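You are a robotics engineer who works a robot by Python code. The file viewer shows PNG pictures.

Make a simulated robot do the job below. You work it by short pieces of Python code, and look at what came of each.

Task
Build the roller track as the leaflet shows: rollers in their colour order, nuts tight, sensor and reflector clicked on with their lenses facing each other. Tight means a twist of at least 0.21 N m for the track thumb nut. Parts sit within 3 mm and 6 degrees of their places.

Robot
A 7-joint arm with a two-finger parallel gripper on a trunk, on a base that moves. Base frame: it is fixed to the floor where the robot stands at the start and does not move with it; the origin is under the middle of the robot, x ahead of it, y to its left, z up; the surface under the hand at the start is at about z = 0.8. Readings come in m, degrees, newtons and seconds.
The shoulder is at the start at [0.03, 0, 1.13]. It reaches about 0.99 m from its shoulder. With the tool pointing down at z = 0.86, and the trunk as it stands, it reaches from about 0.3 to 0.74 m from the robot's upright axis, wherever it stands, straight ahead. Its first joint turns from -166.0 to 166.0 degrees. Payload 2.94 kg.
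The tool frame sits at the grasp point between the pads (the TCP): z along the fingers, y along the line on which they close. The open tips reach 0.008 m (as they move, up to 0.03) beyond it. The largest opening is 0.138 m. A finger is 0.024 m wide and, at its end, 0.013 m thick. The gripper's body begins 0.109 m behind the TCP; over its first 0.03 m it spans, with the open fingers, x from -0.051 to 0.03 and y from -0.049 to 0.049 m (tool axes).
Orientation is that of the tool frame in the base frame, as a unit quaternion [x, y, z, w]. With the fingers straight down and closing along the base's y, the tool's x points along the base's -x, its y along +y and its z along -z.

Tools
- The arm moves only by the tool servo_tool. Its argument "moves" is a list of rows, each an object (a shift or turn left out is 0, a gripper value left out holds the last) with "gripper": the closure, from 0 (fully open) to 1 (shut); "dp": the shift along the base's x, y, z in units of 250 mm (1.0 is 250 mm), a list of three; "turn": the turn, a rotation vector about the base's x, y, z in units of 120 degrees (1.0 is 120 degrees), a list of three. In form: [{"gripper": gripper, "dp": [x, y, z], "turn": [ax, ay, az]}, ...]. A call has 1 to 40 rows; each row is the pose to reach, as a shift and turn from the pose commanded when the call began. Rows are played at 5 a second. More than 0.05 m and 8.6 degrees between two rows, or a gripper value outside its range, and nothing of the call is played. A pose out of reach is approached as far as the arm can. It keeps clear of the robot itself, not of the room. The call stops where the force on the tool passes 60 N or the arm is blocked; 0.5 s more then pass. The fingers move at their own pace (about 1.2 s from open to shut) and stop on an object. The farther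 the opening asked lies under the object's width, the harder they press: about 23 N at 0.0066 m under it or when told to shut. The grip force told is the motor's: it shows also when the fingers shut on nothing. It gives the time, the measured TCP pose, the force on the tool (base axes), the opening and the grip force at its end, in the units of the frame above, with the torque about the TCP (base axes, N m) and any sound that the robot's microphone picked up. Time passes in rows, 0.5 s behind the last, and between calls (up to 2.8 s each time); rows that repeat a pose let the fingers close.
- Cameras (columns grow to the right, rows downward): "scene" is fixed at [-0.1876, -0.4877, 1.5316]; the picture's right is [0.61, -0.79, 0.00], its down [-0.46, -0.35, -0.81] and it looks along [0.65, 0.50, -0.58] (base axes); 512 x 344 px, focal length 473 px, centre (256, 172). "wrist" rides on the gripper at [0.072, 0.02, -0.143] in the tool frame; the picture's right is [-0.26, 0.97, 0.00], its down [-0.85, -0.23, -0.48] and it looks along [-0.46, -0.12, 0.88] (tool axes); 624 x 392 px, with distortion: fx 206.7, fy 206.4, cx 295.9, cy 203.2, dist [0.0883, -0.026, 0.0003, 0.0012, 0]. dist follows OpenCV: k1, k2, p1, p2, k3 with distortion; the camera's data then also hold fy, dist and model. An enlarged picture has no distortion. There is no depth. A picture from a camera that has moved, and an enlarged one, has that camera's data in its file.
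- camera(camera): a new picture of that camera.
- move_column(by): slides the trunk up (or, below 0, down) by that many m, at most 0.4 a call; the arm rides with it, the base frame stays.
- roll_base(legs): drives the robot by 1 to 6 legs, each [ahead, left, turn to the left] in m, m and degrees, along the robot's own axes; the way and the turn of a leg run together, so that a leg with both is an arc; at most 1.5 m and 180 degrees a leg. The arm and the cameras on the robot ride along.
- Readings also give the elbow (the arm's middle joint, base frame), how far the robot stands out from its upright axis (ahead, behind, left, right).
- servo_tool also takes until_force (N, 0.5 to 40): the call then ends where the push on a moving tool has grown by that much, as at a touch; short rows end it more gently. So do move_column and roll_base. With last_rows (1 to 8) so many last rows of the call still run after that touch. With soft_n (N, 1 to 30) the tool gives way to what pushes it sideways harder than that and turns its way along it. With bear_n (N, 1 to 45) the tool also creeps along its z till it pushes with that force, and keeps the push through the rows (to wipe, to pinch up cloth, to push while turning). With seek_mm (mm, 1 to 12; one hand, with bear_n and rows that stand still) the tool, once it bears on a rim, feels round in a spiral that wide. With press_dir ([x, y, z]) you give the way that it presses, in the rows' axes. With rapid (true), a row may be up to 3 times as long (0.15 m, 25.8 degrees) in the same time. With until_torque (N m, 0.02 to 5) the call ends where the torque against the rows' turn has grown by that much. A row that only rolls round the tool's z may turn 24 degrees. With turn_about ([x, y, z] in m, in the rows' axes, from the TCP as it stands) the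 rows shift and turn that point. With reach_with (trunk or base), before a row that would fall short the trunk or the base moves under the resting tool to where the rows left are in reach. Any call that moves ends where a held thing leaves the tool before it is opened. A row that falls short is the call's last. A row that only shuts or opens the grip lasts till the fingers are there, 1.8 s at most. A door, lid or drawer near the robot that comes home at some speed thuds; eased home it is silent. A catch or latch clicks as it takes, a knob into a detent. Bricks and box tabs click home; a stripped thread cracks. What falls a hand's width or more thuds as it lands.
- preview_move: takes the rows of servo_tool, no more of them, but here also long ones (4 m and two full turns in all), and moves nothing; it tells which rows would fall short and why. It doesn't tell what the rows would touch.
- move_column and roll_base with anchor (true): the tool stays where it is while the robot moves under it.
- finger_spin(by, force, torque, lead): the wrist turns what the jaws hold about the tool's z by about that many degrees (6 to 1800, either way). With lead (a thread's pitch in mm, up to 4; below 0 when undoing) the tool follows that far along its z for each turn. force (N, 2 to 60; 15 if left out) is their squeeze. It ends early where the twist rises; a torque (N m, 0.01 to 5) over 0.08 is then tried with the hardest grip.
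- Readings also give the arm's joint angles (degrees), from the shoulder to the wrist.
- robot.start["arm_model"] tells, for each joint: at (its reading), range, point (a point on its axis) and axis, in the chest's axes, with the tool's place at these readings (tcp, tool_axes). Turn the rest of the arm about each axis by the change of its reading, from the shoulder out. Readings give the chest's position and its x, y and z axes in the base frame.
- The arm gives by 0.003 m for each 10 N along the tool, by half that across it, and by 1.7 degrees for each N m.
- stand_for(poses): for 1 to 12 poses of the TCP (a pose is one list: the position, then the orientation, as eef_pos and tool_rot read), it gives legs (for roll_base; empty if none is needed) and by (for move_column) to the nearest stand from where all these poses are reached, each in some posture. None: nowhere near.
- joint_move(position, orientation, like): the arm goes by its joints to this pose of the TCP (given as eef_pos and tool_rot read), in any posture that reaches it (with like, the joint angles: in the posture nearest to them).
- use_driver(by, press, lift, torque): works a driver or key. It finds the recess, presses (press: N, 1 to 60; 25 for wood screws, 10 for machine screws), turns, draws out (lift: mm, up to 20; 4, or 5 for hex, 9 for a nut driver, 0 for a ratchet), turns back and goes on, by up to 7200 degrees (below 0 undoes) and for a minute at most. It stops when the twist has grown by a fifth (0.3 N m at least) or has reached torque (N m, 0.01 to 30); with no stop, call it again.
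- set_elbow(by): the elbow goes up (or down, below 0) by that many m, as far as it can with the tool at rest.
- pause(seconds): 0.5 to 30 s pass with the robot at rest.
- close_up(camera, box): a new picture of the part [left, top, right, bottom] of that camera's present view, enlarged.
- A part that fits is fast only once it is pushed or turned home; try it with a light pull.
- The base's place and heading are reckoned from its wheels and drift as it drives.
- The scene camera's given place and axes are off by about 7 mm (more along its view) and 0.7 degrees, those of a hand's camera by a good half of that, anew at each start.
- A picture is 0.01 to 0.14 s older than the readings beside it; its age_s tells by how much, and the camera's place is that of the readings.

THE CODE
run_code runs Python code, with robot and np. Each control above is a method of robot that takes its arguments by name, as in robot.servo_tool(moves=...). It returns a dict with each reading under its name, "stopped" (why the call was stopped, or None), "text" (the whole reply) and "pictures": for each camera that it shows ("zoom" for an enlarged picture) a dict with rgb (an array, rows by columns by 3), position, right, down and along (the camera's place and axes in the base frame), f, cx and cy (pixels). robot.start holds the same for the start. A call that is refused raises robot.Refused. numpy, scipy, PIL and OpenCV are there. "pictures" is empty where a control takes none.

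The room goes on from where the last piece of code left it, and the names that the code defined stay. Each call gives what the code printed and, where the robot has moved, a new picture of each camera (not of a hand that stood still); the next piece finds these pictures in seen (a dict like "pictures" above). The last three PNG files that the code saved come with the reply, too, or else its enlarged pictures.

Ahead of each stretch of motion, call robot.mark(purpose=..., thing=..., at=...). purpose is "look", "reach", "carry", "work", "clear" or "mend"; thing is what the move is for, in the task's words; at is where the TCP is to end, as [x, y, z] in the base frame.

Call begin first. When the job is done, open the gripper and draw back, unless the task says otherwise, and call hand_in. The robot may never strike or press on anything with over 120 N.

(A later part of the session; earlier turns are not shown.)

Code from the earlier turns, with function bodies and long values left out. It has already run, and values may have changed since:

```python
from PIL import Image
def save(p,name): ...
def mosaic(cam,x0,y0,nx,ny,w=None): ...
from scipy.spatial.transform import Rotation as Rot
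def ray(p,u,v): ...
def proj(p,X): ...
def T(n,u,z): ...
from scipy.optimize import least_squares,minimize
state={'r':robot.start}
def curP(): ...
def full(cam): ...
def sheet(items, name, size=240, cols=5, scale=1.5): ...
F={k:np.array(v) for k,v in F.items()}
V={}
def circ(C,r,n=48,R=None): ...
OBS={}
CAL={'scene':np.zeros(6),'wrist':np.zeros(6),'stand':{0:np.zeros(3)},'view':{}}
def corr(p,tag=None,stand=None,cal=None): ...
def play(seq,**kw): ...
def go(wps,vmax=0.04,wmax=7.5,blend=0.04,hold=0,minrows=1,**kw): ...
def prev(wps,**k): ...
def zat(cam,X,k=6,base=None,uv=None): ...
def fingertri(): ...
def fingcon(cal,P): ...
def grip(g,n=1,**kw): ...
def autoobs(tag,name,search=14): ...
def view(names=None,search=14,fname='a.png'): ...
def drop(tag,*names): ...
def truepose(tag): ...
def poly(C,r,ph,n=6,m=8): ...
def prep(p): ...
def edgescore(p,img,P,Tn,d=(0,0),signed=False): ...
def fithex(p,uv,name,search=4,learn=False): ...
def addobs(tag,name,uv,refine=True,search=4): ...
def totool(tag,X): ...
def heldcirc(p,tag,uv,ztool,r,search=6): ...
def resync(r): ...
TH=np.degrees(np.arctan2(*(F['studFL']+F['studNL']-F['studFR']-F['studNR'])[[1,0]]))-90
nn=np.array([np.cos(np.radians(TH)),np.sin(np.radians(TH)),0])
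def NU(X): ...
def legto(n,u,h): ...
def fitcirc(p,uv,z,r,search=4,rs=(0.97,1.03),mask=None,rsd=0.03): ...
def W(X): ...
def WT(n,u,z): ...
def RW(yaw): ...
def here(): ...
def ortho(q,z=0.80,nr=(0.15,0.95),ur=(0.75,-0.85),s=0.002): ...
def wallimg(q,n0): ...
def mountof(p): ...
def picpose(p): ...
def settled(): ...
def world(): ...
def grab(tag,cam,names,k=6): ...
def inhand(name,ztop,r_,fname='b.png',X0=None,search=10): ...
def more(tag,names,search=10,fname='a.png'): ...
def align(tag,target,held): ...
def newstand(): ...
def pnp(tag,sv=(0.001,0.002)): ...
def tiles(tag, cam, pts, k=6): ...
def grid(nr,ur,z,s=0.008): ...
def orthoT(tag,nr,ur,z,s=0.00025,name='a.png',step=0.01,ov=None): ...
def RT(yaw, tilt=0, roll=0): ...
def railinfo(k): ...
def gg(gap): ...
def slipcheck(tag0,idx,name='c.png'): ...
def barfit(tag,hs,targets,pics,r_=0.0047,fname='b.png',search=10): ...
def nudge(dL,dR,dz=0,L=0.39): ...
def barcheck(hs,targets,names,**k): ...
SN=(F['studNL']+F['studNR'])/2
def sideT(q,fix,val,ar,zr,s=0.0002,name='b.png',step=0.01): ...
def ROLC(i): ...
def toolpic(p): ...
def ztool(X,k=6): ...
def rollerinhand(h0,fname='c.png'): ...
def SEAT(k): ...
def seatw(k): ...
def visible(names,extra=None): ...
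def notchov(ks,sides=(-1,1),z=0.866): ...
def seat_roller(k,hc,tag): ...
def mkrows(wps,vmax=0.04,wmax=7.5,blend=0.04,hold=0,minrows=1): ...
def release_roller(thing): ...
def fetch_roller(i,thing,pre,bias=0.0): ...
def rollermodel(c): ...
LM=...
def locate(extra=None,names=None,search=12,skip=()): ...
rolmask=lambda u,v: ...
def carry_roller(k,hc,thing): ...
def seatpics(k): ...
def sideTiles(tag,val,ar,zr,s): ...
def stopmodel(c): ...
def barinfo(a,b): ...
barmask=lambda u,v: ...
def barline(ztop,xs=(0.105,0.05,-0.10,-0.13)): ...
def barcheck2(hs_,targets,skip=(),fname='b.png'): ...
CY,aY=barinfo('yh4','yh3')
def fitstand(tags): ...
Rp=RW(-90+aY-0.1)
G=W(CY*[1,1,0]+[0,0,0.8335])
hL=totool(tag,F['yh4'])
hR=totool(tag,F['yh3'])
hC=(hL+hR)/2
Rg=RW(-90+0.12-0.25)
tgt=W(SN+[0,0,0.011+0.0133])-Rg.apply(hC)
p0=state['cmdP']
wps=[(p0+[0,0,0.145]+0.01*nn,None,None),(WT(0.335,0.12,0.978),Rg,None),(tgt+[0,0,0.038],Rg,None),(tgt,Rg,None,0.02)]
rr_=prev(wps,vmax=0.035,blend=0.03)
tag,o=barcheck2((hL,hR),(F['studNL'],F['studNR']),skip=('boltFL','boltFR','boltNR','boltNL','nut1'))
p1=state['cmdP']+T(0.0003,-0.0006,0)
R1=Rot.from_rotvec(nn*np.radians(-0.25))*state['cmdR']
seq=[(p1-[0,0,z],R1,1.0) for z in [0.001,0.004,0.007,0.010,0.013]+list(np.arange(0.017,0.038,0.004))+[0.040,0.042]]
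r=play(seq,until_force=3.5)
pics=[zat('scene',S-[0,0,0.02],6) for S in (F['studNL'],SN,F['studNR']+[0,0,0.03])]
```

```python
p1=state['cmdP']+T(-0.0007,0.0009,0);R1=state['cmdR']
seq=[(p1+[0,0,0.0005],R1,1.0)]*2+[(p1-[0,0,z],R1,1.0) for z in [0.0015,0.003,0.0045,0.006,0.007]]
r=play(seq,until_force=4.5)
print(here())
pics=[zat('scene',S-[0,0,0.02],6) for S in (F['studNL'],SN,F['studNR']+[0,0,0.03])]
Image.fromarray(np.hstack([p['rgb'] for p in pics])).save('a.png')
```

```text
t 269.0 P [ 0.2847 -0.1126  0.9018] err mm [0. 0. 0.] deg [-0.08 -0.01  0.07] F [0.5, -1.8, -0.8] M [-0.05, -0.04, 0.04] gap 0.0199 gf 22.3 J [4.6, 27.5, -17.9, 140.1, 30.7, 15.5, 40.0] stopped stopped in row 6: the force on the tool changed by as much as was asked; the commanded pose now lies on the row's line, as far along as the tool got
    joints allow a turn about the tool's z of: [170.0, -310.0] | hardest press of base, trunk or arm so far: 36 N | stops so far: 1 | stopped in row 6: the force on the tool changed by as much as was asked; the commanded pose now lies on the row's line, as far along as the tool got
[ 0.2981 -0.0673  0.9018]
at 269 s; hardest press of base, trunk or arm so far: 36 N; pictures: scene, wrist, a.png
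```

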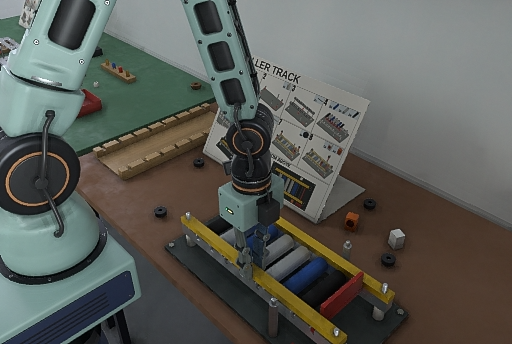

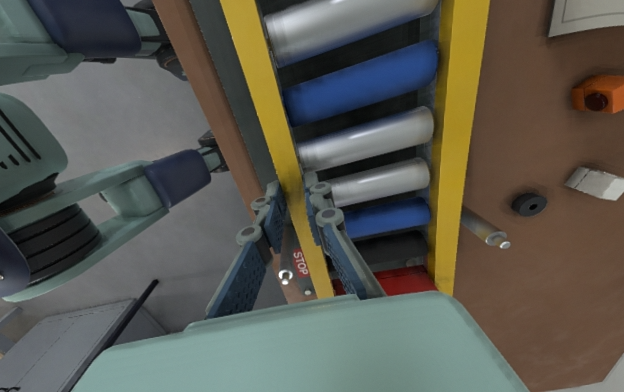

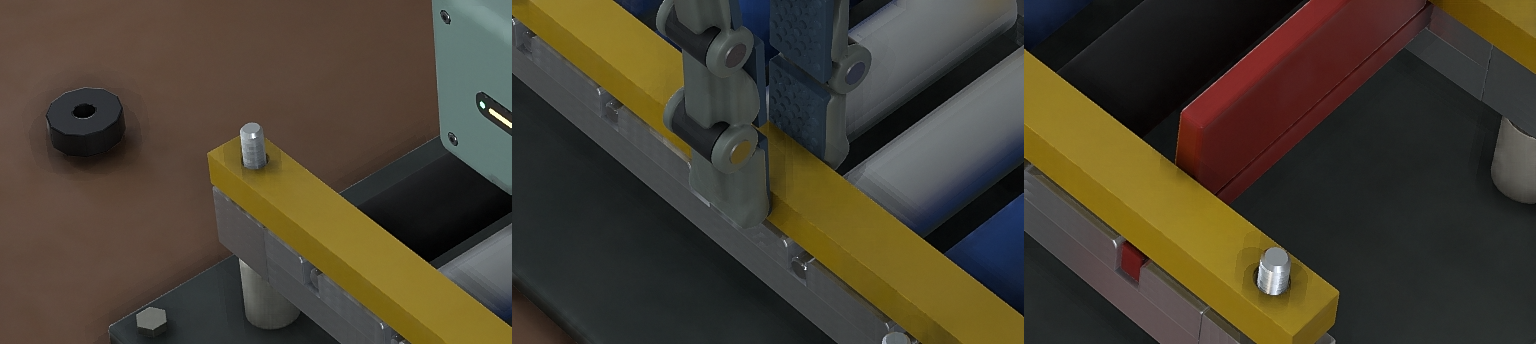

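```python
robot.mark(purpose='clear',thing='yellow bar 2',at=list(curP()+[0,0,0.06]))
r=grip(gg(0.030))
pics=[zat('scene',S-[0,0,0.02],6) for S in (F['studNL'],SN,F['studNR']+[0,0,0.03])]
Image.fromarray(np.hstack([p['rgb'] for p in pics])).save('a.png')
i1=sideT(corr(pics[0]),'n',0.2867,(0.02,0.15),(0.83,0.90),s=0.000125,name=None)
i2=sideT(corr(pics[2]),'n',0.2873,(-0.29,-0.16),(0.83,0.90),s=0.000125,name=None)
Image.fromarray(np.vstack([i1[:,:1039],i2[:,:1039]])).save('b.png')
```

```text
t 269.6 P [ 0.2829 -0.1125  0.9033] err mm [-1.8  0.1  1.5] deg [-0.08 -0.01  0.07] F [-0.4, -0.5, 0.0] M [-0.01, 0.02, 0.0] gap 0.0297 gf 0.1 J [4.4, 27.5, -17.8, 140.3, 30.8, 15.4, 40.1] stopped None
    mean force: [0.04, -0.77, -0.5] | joints allow a turn about the tool's z of: [170.0, -310.0] | hardest press of base, trunk or arm so far: 36 N | stops so far: 1
at 270 s; hardest press of base, trunk or arm so far: 36 N; pictures: scene, wrist, a.png, b.png
```

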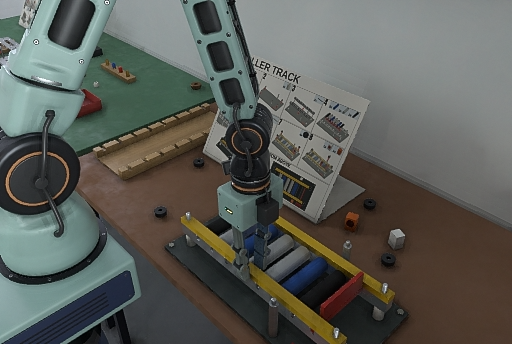

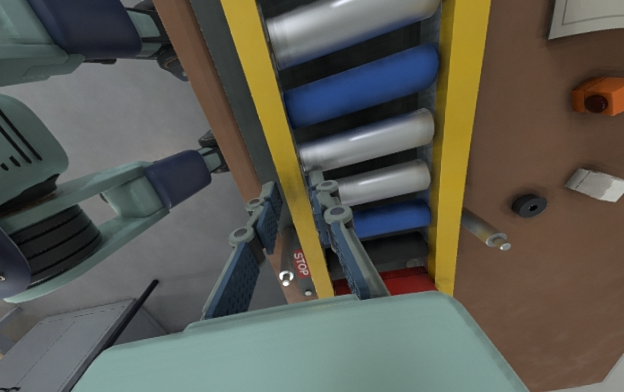

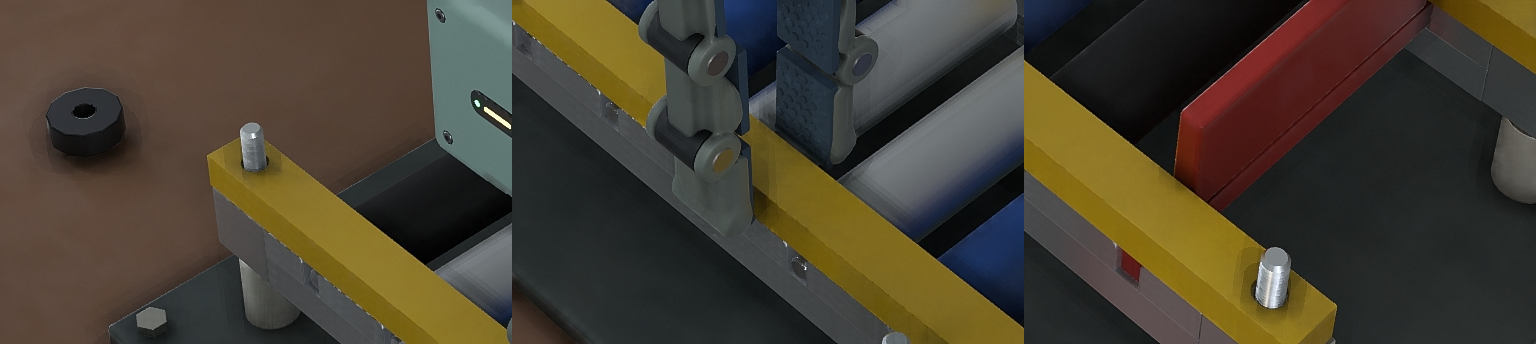

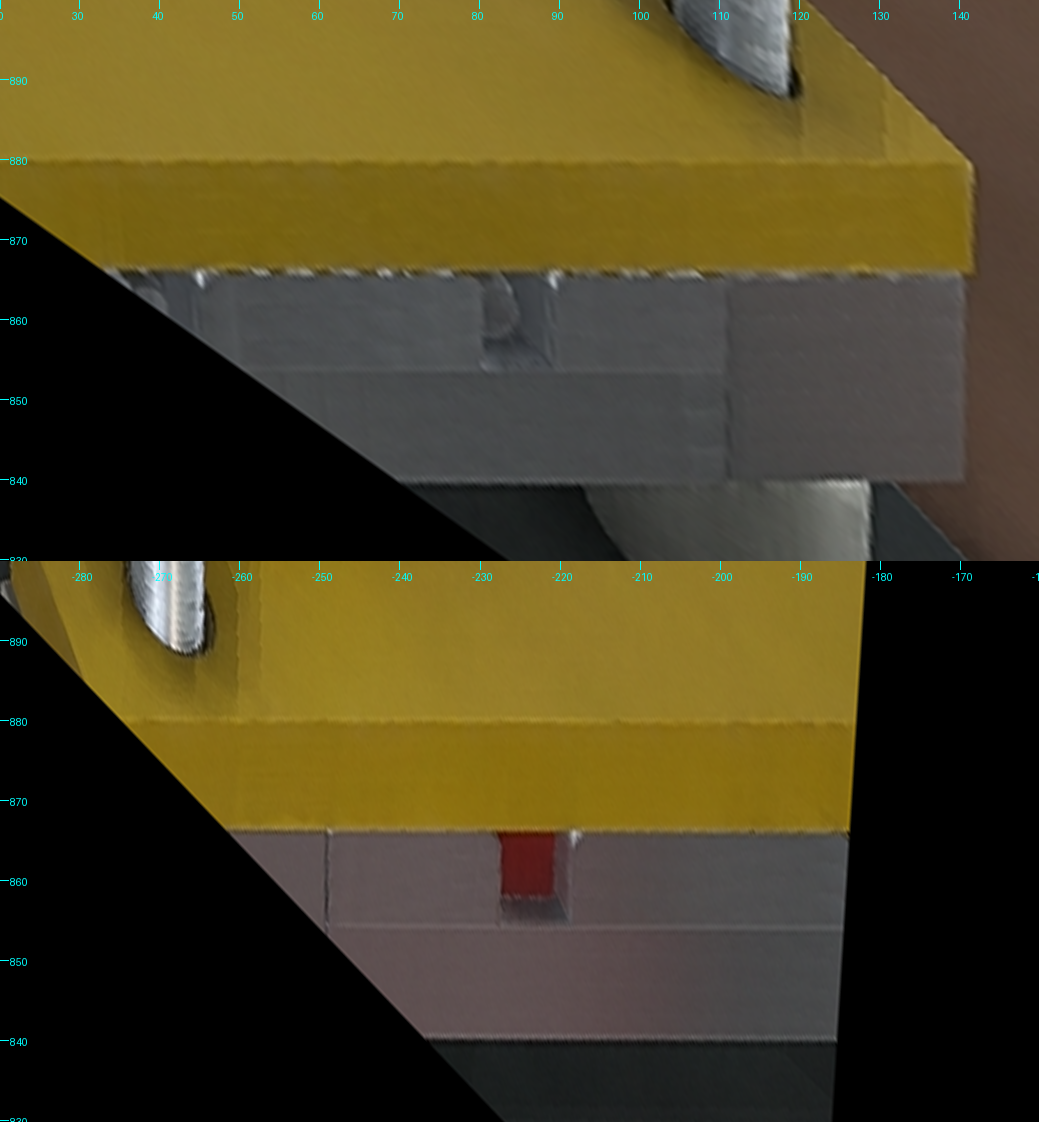

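```python
NUTPH={};it=[]
for n_,t_ in (('nut1','w6'),('nut2','w1'),('nut3','w18'),('nut4','w7')):
    p=corr(V[t_][n_],t_);img=prep(p);C=F[n_]
    b=max((edgescore(p,img,*poly(C,r_,np.radians(a),12,4)),r_,a) for a in np.arange(0,30,1.0) for r_ in np.arange(0.0138,0.0153,0.0001))
    NUTPH[n_]=(b[2]+15-TH)%30;print(n_,NU(C),'R',b[1],'flat normal (table yaw)',NUTPH[n_].round(1))
    it.append((n_,p,C,poly(C,b[1],np.radians(b[2]),12,4)[0]))
sheet(it,'a.png',size=260,scale=1.5)
_=orthoT('w21',(0.5,0.6),(0,0.1),0.8,name=None)
q=corr(V['w18']['_full'],'w18');im=ortho(q,z=0.802,nr=(0.50,0.78),ur=(0.04,-0.24),s=0.0004)
q=corr(V['w7']['_full'],'w7');im2=ortho(q,z=0.802,nr=(0.50,0.78),ur=(0.04,-0.24),s=0.0004)
Image.fromarray(np.hstack([im,im2])).save('b.png')
```

```text
nut1 [0.3075 0.2625 0.8144] R 0.014299999999999997 flat normal (table yaw) 10.1
nut2 [0.4992 0.3651 0.8144] R 0.014899999999999993 flat normal (table yaw) 11.1
nut3 [ 0.5656 -0.193   0.8144] R 0.014499999999999996 flat normal (table yaw) 27.1
nut4 [ 0.6896 -0.0576  0.8144] R 0.014299999999999997 flat normal (table yaw) 24.1
at 270 s; hardest press of base, trunk or arm so far: 36 N; pictures: a.png, b.png
```

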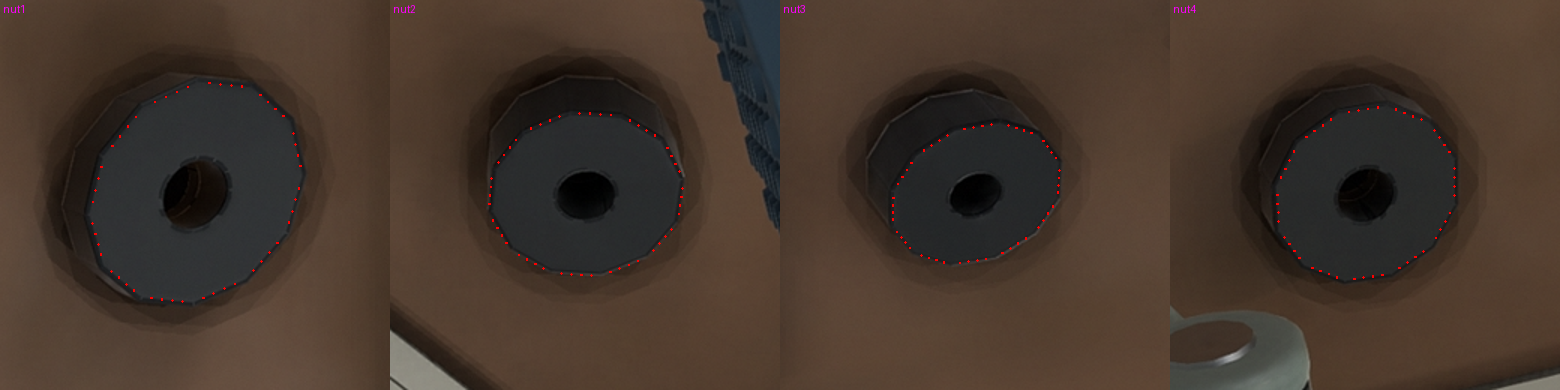

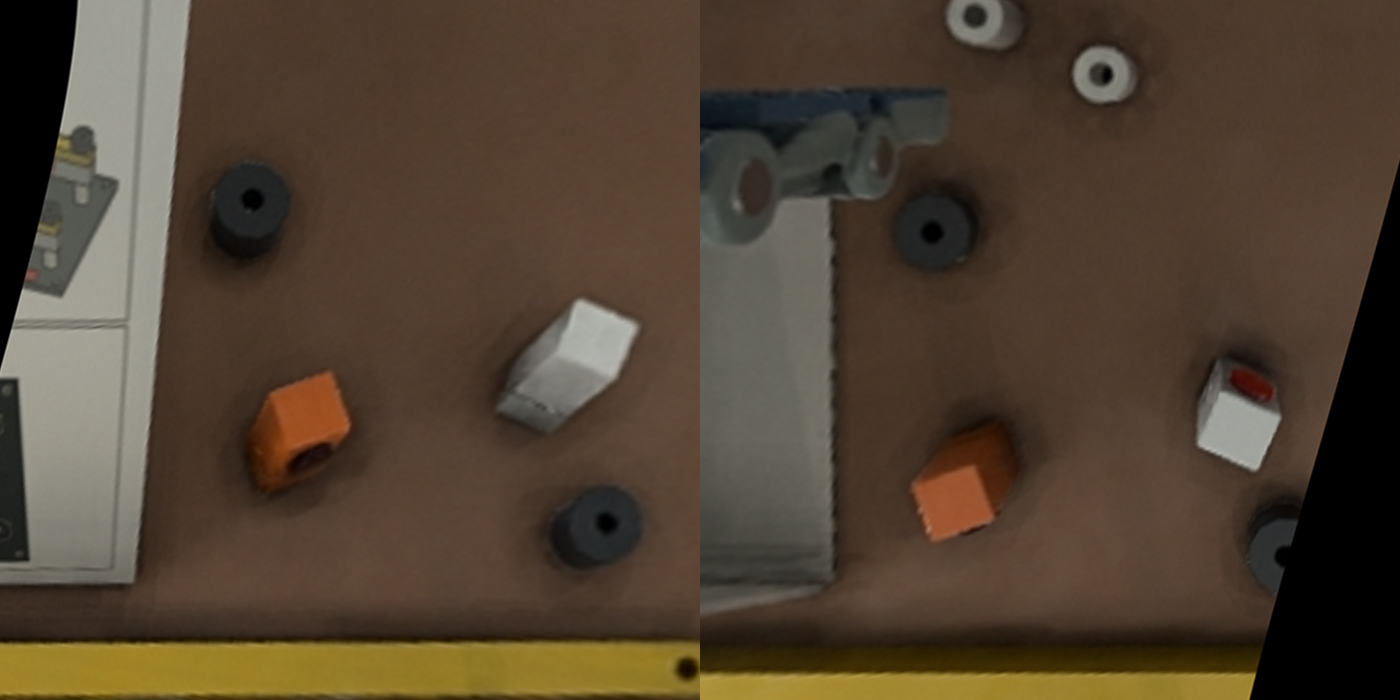

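```python
ZN=0.799+0.0035+0.0293
p0=state['cmdP'].copy();Rp=RW(10.1);G=W(F['nut1']*[1,1,0]+[0,0,ZN])
wps=[(p0+[0,0,0.07],None,None),(WT(0.335,0.12,0.975),RW(-40),gg(0.04)),(G+[0,0,0.125],RW(0),gg(0.04)),(G+[0,0,0.025],Rp,None,0.03)]
rr_=prev(wps+[(G,None,None)],blend=0.04);assert 'every row' in rr_['text']
robot.mark(purpose='reach',thing='thumb nut 1',at=list(G))
r=go(wps,blend=0.04)
tag=view(['nut1']+visible(['nut2','boltNL','studNL','studFL','boltFL']),search=14);pnp(tag)
d=align(tag,F['nut1']*[1,1,0]+[0,0,ZN],[0,0,0])
```

```text
20 rows: every row is in reach
t 274.0 P [0.3444 0.2127 0.8567] err mm [-0.4  0.8 -0.1] deg [0.   0.   0.25] F [-0.9, 0.0, 0.8] M [0.0, 0.02, -0.05] gap 0.0394 gf 0.2 J [-36.2, 38.4, 0.3, 127.5, -0.9, 14.1, 27.3] stopped None
    joints allow a turn about the tool's z of: [210.0, -260.0] | hardest press of base, trunk or arm so far: 36 N | stops so far: 1
w41 ['nut1 4.29', 'boltNL 6.00', 'studNL 2.94']
pnp {'nut1': 0.4, 'boltNL': 0.4, 'studNL': 0.2}
target - held (mm, n u z) [  0.5673  -0.7252 -24.7877] view corr [-0.3316  1.347   1.3969] [ 0.0125 -0.036   0.0396] settled-cmd [-0.2197 -0.6243 -1.6505]
at 274 s; hardest press of base, trunk or arm so far: 36 N; pictures: scene, wrist, a.png
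```

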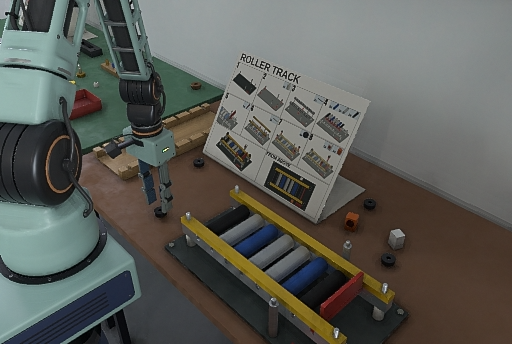

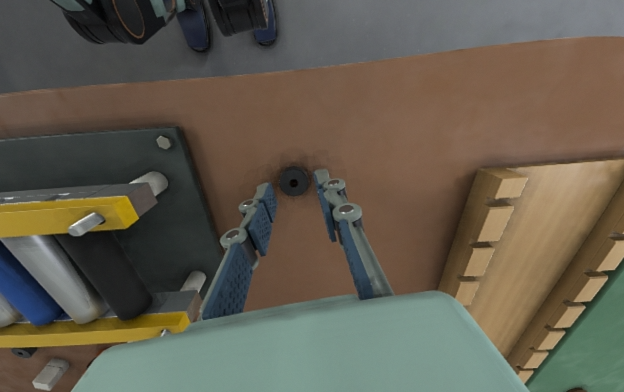

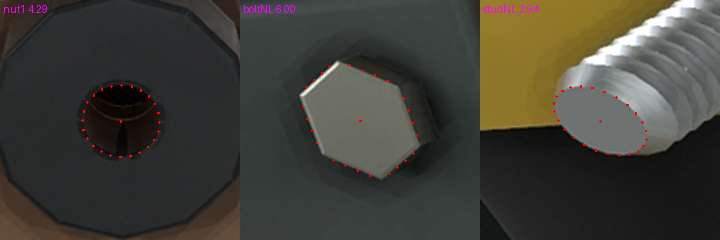

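```python
r=go([(state['cmdP']+d,None,None)],vmax=0.014)
r=grip(1.0)
def nutinhand(ztool_,fname='b.png',x0=0.0):
    p=ztool(np.array([x0,0,ztool_]),6);img=prep(p);best=None
    for ph in (15,):
        f=lambda x:-(edgescore(p,img,*poly(np.array([x[0],x[1],ztool_*1e3])*1e-3,0.0149,np.radians(x[2]),12,4))+edgescore(p,img,*poly(np.array([x[0],x[1],ztool_*1e3])*1e-3,0.0043,0,24,1)))
        b=min((f([x,y,a]),x,y,a) for x in x0*1e3+np.arange(-2.4,2.5,0.3) for y in np.arange(-0.6,0.7,0.3) for a in (0,15))
        s=minimize(f,b[1:],method='Nelder-Mead',options={'initial_simplex':np.array(b[1:])+np.vstack([np.zeros(3),np.diag([.15,.15,2])])})
    c=np.array([s.x[0]*1e-3,s.x[1]*1e-3,ztool_]);print('nut in hand',(c*1e3).round(2),'phase',s.x[2].round(1))
    sheet([('',p,c,np.vstack([poly(c,0.0149,np.radians(s.x[2]),12,4)[0],circ(c,0.0043,24)]))],fname,size=300,scale=2);return c
tag=view(visible(['nut2','boltNL','studNL','studFL','boltFL']),search=14);pnp(tag)
h0=totool(tag,F['nut1']);print(h0*1e3)
hn=nutinhand(h0[2])
```

```text
t 275.0 P [0.3437 0.2108 0.8318] err mm [-1.5 -0.2 -0.2] deg [0.   0.   0.25] F [-0.4, -1.4, -0.6] M [0.0, 0.0, 0.02] gap 0.0394 gf 0.1 J [-36.1, 42.6, 0.2, 126.6, -0.9, 10.8, 27.2] stopped None
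    joints allow a turn about the tool's z of: [210.0, -260.0] | hardest press of base, trunk or arm so far: 36 N | stops so far: 1
t 275.8 P [0.3438 0.2109 0.8319] err mm [-1.4 -0.1 -0.1] deg [0.   0.   0.25] F [1.3, -0.3, -1.1] M [0.0, -0.01, 0.02] gap 0.0286 gf 23.0 J [-36.1, 42.6, 0.2, 126.6, -0.9, 10.8, 27.2] stopped None
    mean force: [-0.03, -0.08, -0.04] | joints allow a turn about the tool's z of: [210.0, -260.0] | hardest press of base, trunk or arm so far: 36 N | stops so far: 1
w42 ['boltNL 6.00', 'studNL 2.96']
pnp {'boltNL': 0.0, 'studNL': 0.0}
[-0.6515  0.42   17.0828]
nut in hand [-0.42  0.35 17.08] phase 15.9
at 276 s; hardest press of base, trunk or arm so far: 36 N; pictures: scene, wrist, a.png, b.png
```

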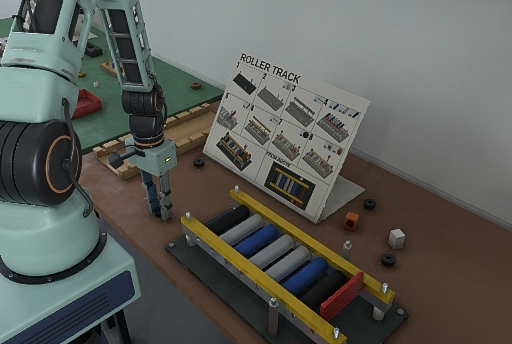

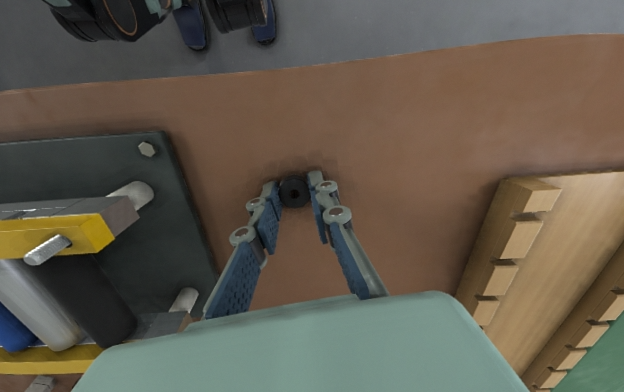

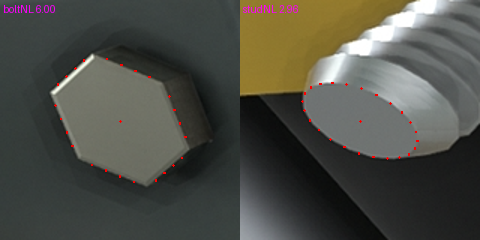

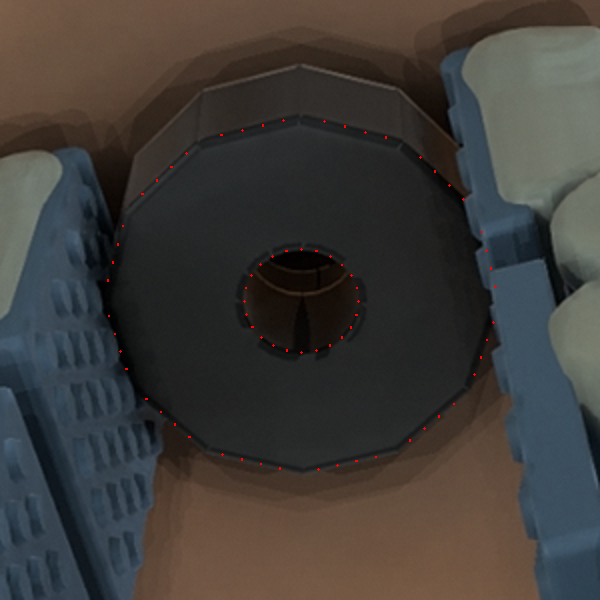

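```python
LM.remove('nut1')
hb=hn+[0,0,0.0152]
Rg=RW(135);tgt=W(F['studNL']+[0,0,0.005])-Rg.apply(hb)
p0=state['cmdP']
wps=[(p0+[0,0,0.04],RW(16),None),(p0+[0,0,0.125]+0.01*nn,RW(50),None),(tgt+[0,0,0.028],RW(125),None),(tgt,Rg,None,0.02)]
rr_=prev(wps,blend=0.04,wmax=8.2);assert 'every row' in rr_['text']
robot.mark(purpose='carry',thing='thumb nut 1',at=list(tgt-[0,0,0.005]))
r=go(wps,blend=0.04,wmax=8.2)
nutmask=lambda u,v:(265<u<325 and 165<v<220)
tag=locate(nutmask,skip=('studNL','boltFR','boltNR'))
def nutcheck(tag,hn,S,fname='b.png'):
    d=align(tag,S,hn+[0,0,0.0152]);Pt,Rt=truepose(tag);X0=Pt+Rt.apply(hn)
    print('tool tilt (deg, n u)',np.degrees(NU(Rt.apply([0,0,1]))[:2]).round(2))
    q=corr(zat('scene',X0,6));uv,rr,_=fitcirc(q,proj(q,X0)[0],X0[2],0.0043,8);o_,dv=ray(q,*uv);print('scene miss',NU(o_+dv*((X0-o_)@dv)-X0)*1e3)
    qw=corr(zat('wrist',X0,6),tag);ov=np.vstack([circ(X0,0.0043,20),circ(S,0.003,12),circ(S*[1,1,0]+[0,0,0.8797],0.004,16)])
    sheet([('',q,X0-[0,0,0.015],ov),('',qw,X0-[0,0,0.015],ov)],fname,size=300,scale=2.4);return d
d=nutcheck(tag,hn,F['studNL'])
```

```text
18 rows: every row is in reach
t 279.9 P [0.3128 0.0789 0.9336] err mm [-0.7 -0.5  1. ] deg [ 0.26 -0.    0.12] F [-0.5, -0.4, 0.2] M [-0.01, -0.02, -0.03] gap 0.0286 gf 22.6 J [10.7, 22.2, 28.7, 142.0, -30.2, 20.9, -90.0] stopped None
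    joints allow a turn about the tool's z of: [360.0, -120.0] | hardest press of base, trunk or arm so far: 36 N | stops so far: 1
w43 ['studFL 2.95', 'boltFL 6.00', 'nut2 4.26']
pnp {'studFL': 1.0, 'boltFL': 8.9, 'nut2': 0.5}
drop boltFL
pnp {'studFL': 0.1, 'nut2': 0.1}
target - held (mm, n u z) [ 0.1075  0.1987 -5.1512] view corr [-0.6358 -0.0064  0.0547] [ 0.0573 -0.0152 -0.0313] settled-cmd [ 0.3705 -0.3845  0.034 ]
tool tilt (deg, n u) [0.08 0.11]
scene miss [-1.4791  2.0308  1.161 ]
at 280 s; hardest press of base, trunk or arm so far: 36 N; pictures: scene, wrist, a.png, b.png
```

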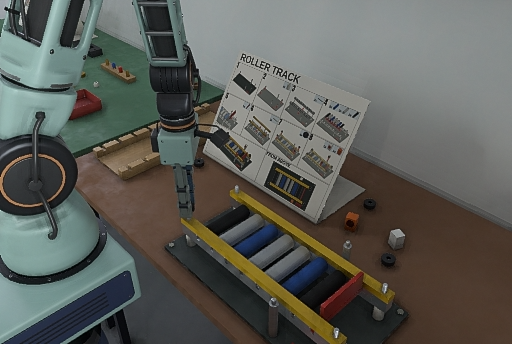

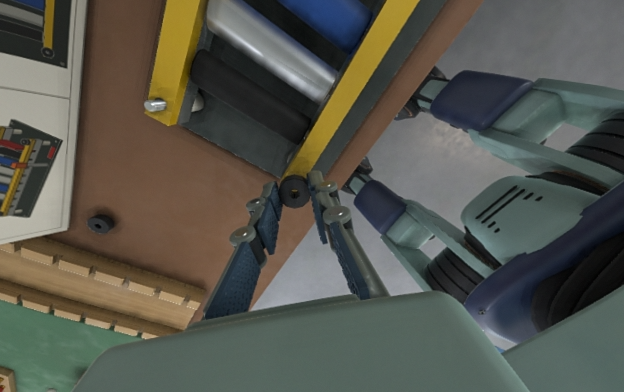

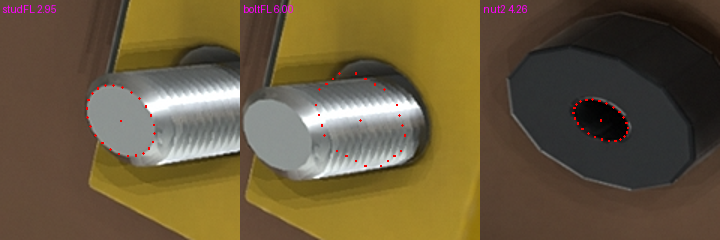

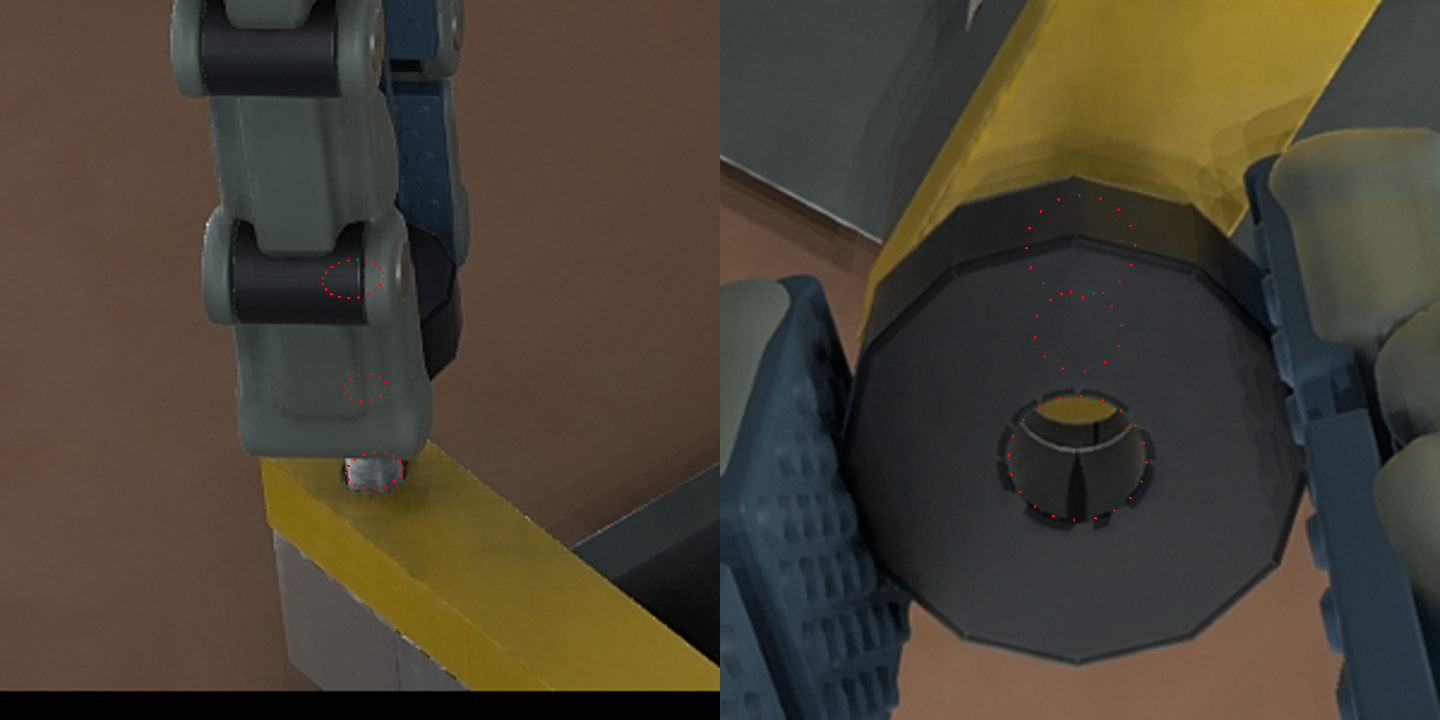

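```python
z0=truepose(tag)[0][2];zc0=state['cmdP'][2]
p1=state['cmdP']+[d[0],d[1],0]
r=play([(p1-[0,0,z],state['cmdR'],1.0) for z in (0.002,0.004,0.0055,0.007,0.008,0.009,0.010,0.011)],until_force=3)
tag=locate(nutmask,names=['studFL','nut2']);d=align(tag,F['studNL'],hb)
```

```text
t 281.8 P [0.3124 0.0793 0.9226] err mm [-1.3 -0.3  1. ] deg [ 0.1  -0.05  0.01] F [-0.5, 0.7, -0.9] M [-0.01, 0.0, 0.0] gap 0.0286 gf 23.0 J [8.1, 24.0, 25.9, 142.0, -32.7, 19.0, -87.5] stopped None
    joints allow a turn about the tool's z of: [360.0, -120.0] | hardest press of base, trunk or arm so far: 36 N | stops so far: 1
w44 ['studFL 2.96', 'nut2 4.27']
pnp {'studFL': 0.1, 'nut2': 0.2}
target - held (mm, n u z) [ 0.0586 -0.2756  5.8655] view corr [0.1326 0.928  0.1244] [-0.0179  0.0463  0.1197] settled-cmd [-0.0343 -0.8177  0.0106]
at 282 s; hardest press of base, trunk or arm so far: 36 N; pictures: scene, wrist, a.png
```

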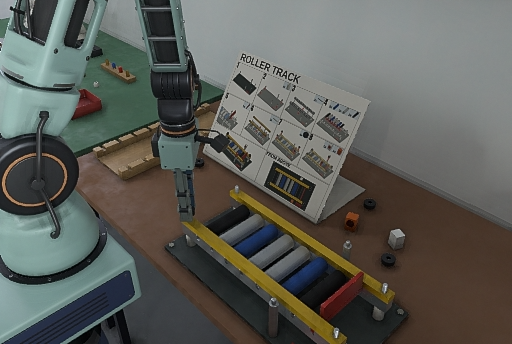

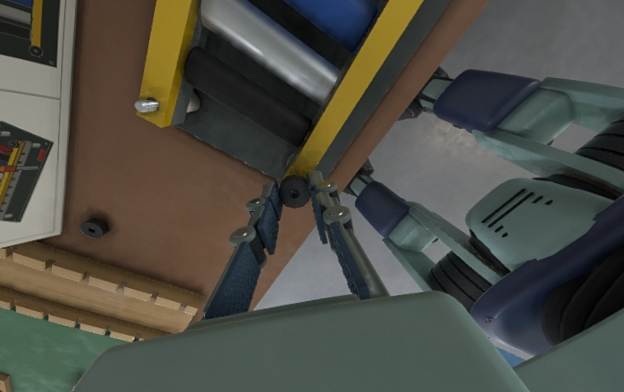

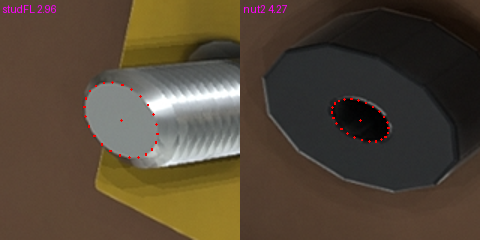

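```python
_=nutinhand(hn[2])
p1=state['cmdP'].copy()
r=play([(p1-[0,0,z],state['cmdR'],1.0) for z in np.arange(0.001,0.0095,0.001)],until_force=3)
tag=locate(nutmask,names=['studFL','nut2']);d=align(tag,F['studNL'],hb)
```

```text
nut in hand [-0.47  0.29 17.08] phase 13.6
t 283.5 P [0.314  0.0797 0.9165] err mm [0. 0. 0.] deg [-0.   -0.    0.12] F [0.4, 0.4, -0.4] M [0.0, 0.0, 0.0] gap 0.0286 gf 23.2 J [6.7, 24.9, 24.5, 141.9, -33.9, 18.1, -86.3] stopped stopped in row 6: the force on the tool changed by as much as was asked; the commanded pose now lies on the row's line, as far along as the tool got
    joints allow a turn about the tool's z of: [360.0, -120.0] | hardest press of base, trunk or arm so far: 36 N | stops so far: 1 | stopped in row 6: the force on the tool changed by as much as was asked; the commanded pose now lies on the row's line, as far along as the tool got
w45 ['studFL 2.95', 'nut2 4.26']
pnp {'studFL': 0.1, 'nut2': 0.2}
target - held (mm, n u z) [ 0.1281 -0.112  10.9539] view corr [-0.6046 -0.0829  0.4083] [0.0574 0.0164 0.0964] settled-cmd [ 0.2177 -0.2048 -0.3603]
at 284 s; hardest press of base, trunk or arm so far: 36 N; pictures: scene, wrist, b.png, a.png
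```

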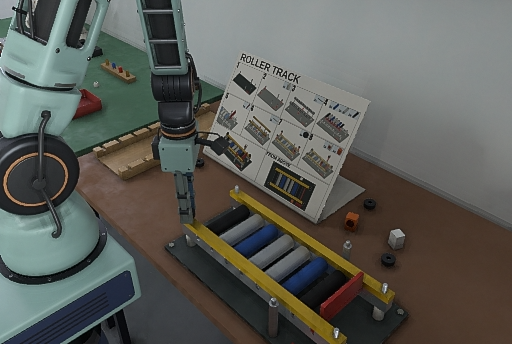

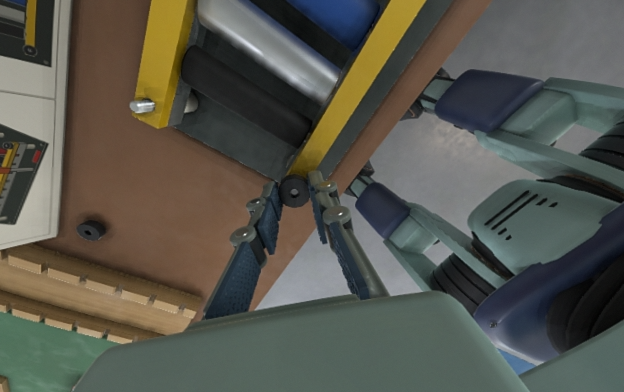

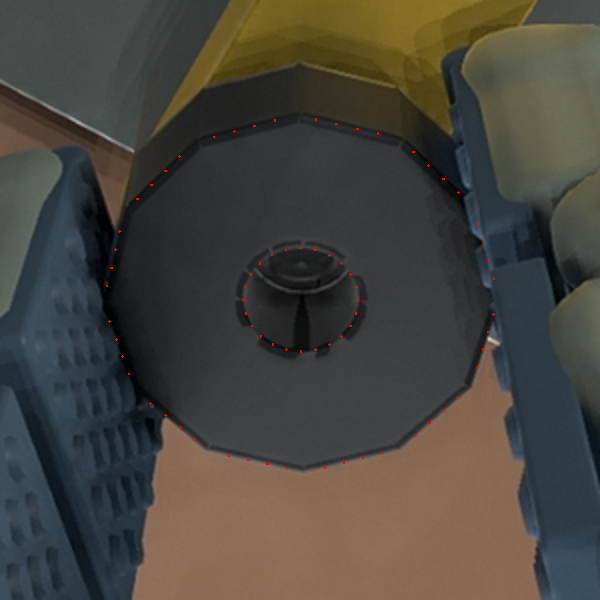

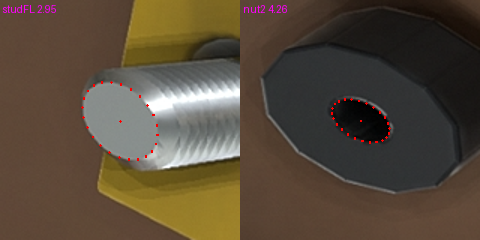

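```python
robot.mark(purpose='work',thing='thumb nut 1',at=list(curP()-[0,0,0.0045]))
r=robot.finger_spin(by=720,force=15,torque=0.30,lead=1.25);resync(r);print(r['text'])
def nutz(S,fname='b.png'):
    q=corr(zat('scene',S,6));img=prep(q)
    zs=np.arange(0.8925,0.9015,0.0001)
    b=max((edgescore(q,img,*poly(np.array([S[0],S[1],z]),0.0149,np.radians(a),12,4))+edgescore(q,img,*poly(np.array([S[0],S[1],z]),0.0044,0,24,1)),z,a) for z in zs for a in range(0,30,3))
    print('nut top z %.4f phase %d'%b[1:]);C=np.array([S[0],S[1],b[1]])
    qw=corr(zat('wrist',C,6))
    sheet([('',q,C,np.vstack([poly(C,0.0149,np.radians(b[2]),12,2)[0],circ(C,0.0044,16)])),('',qw,C,None)],fname,size=260,scale=2.5);return b[1]
nutz(F['studNL'])
```

```text
t 319.8 P [0.3129 0.0785 0.9143] err mm [0. 0. 0.] deg [0. 0. 0.] F [0.1, -0.5, 1.3] M [-0.01, -0.01, -0.01] gap 0.0431 gf 0.0 J [-28.7, 23.7, -13.6, 142.2, 21.4, 15.3, 41.5] stopped None
    mean force: [0.01, -0.17, 0.08] | hardest press of base, trunk or arm so far: 36 N | stops so far: 1 | fingers rolled: 720.0 | strokes: 5
   base [-0.0116, 0.0448, -8.3] chest [-0.0109, 0.0452, 1.1988] trunk [-0.419, 0.034]
clock: 319.8
eef_pos: [0.3129, 0.0785, 0.9143]
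tool_rot: [0.458, 0.889, 0.003, 0.002]
ft_force: [0.1, -0.5, 1.3]
mean force: [0.01, -0.17, 0.08]
moment: [-0.01, -0.01, -0.01]
finger_gap: 0.0431
grasp_force: 0.0
joint angles: [-28.7, 23.7, -13.6, 142.2, 21.4, 15.3, 41.5]
elbow: [0.1858, 0.0904, 1.5174]
trunk travel left (down, up): [-0.419, 0.034]
robot x, y, heading: [-0.0116, 0.0448, -8.3]
stands out: [0.369, 0.283, 0.283, 0.283]
chest position: [-0.0109, 0.0452, 1.1988]
chest axes: [[0.9891, -0.1469, 0.0], [0.1469, 0.9891, 0.0], [0.0, 0.0, 1.0]]
hardest press of base, trunk or arm so far: 36 N
stops so far: 1
fingers rolled: 720.0
strokes: 5
nut top z 0.8964 phase 12
at 320 s; hardest press of base, trunk or arm so far: 36 N; pictures: scene, wrist, b.png
```

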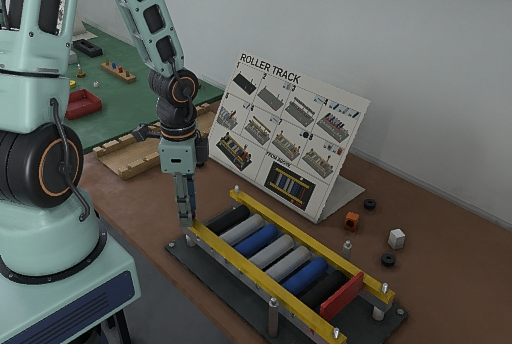

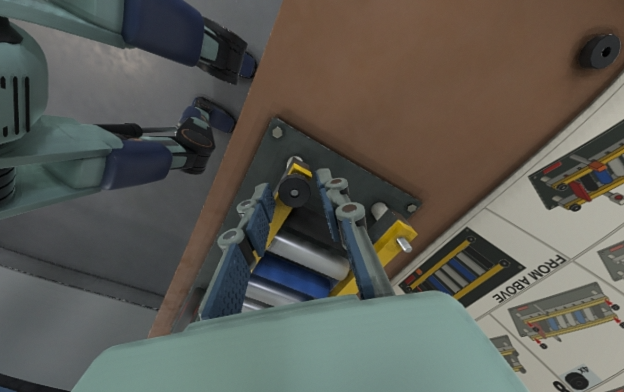

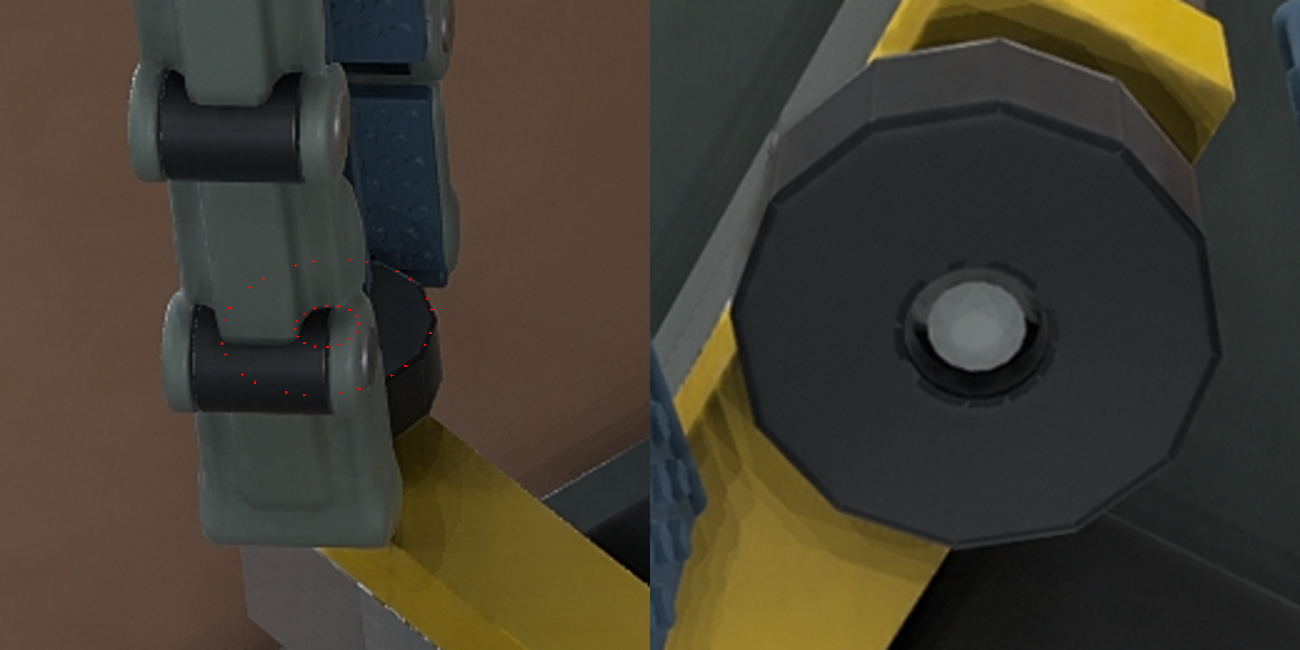

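```python
r=robot.finger_spin(by=900,force=15,torque=0.30,lead=1.25);resync(r);print(r['text'].split('chest axes')[1])
nutz(F['studNL'])
```

```text
t 377.8 P [0.3134 0.0789 0.9108] err mm [0. 0. 0.] deg [0. 0. 0.] F [-0.2, 0.4, 0.4] M [-0.02, -0.03, 0.01] gap 0.0423 gf 0.0 J [-16.9, 23.7, -1.5, 142.3, 5.5, 13.5, 15.3] stopped the twist at the wrist rose to the torque asked for
    mean force: [0.19, -0.15, -0.33] | hardest press of base, trunk or arm so far: 36 N | stops so far: 1 | fingers rolled: 728.0 | strokes: 8 | stopped: the twist at the wrist rose to the torque asked for
   base [-0.0116, 0.0448, -8.3] chest [-0.0109, 0.0452, 1.1988] trunk [-0.419, 0.034]
: [[0.9891, -0.1469, 0.0], [0.1469, 0.9891, 0.0], [0.0, 0.0, 1.0]]
hardest press of base, trunk or arm so far: 36 N
stops so far: 1
fingers rolled: 728.0
strokes: 8
stopped: the twist at the wrist rose to the torque asked for
nut top z 0.8939 phase 24
at 378 s; hardest press of base, trunk or arm so far: 36 N; pictures: scene, wrist, b.png
```

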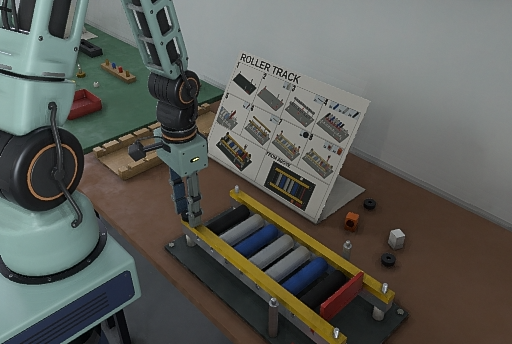

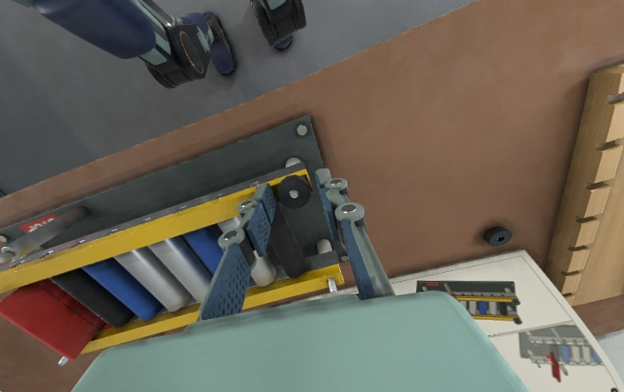

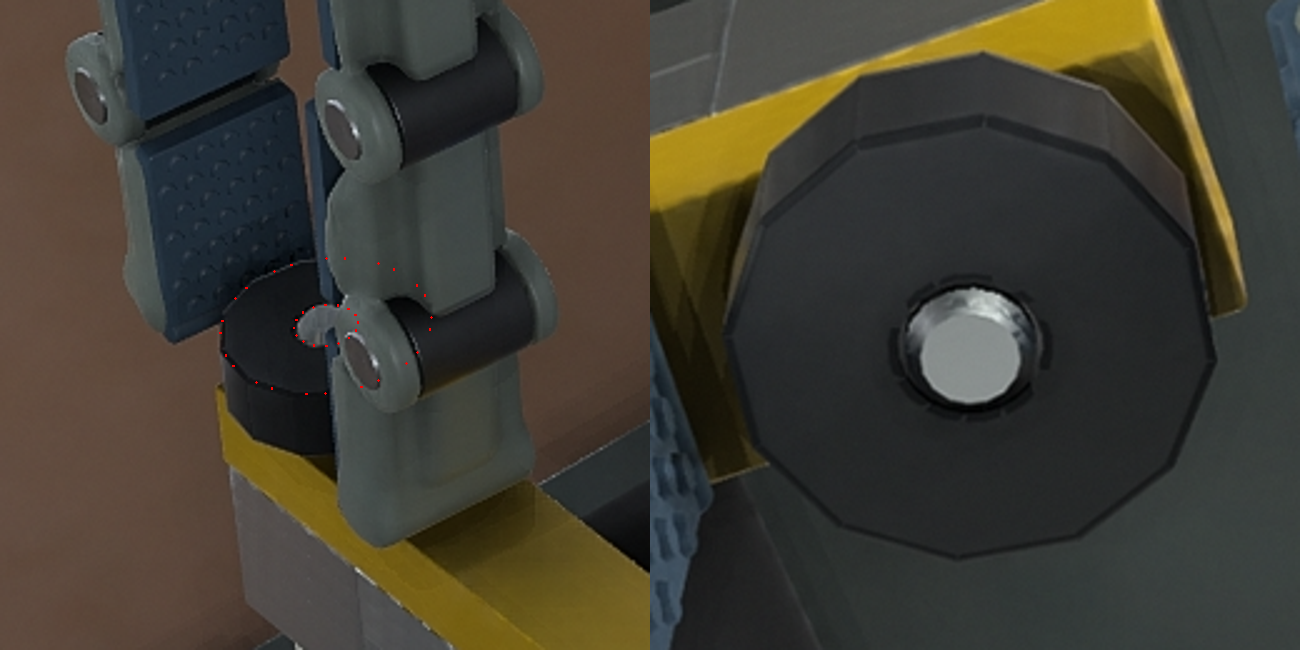

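```python
import inspect
im=mosaic('scene',60,40,4,4,w=100); Image.fromarray(im).resize((1536,1032),Image.LANCZOS).save('a.png')
save(full('wrist'),'b.png')
print(NUTPH)
```

```text
{'nut1': np.float64(10.094512552899417), 'nut2': np.float64(11.094512552899417), 'nut3': np.float64(27.094512552899417), 'nut4': np.float64(24.094512552899417)}
at 378 s; hardest press of base, trunk or arm so far: 36 N; pictures: a.png, b.png
```

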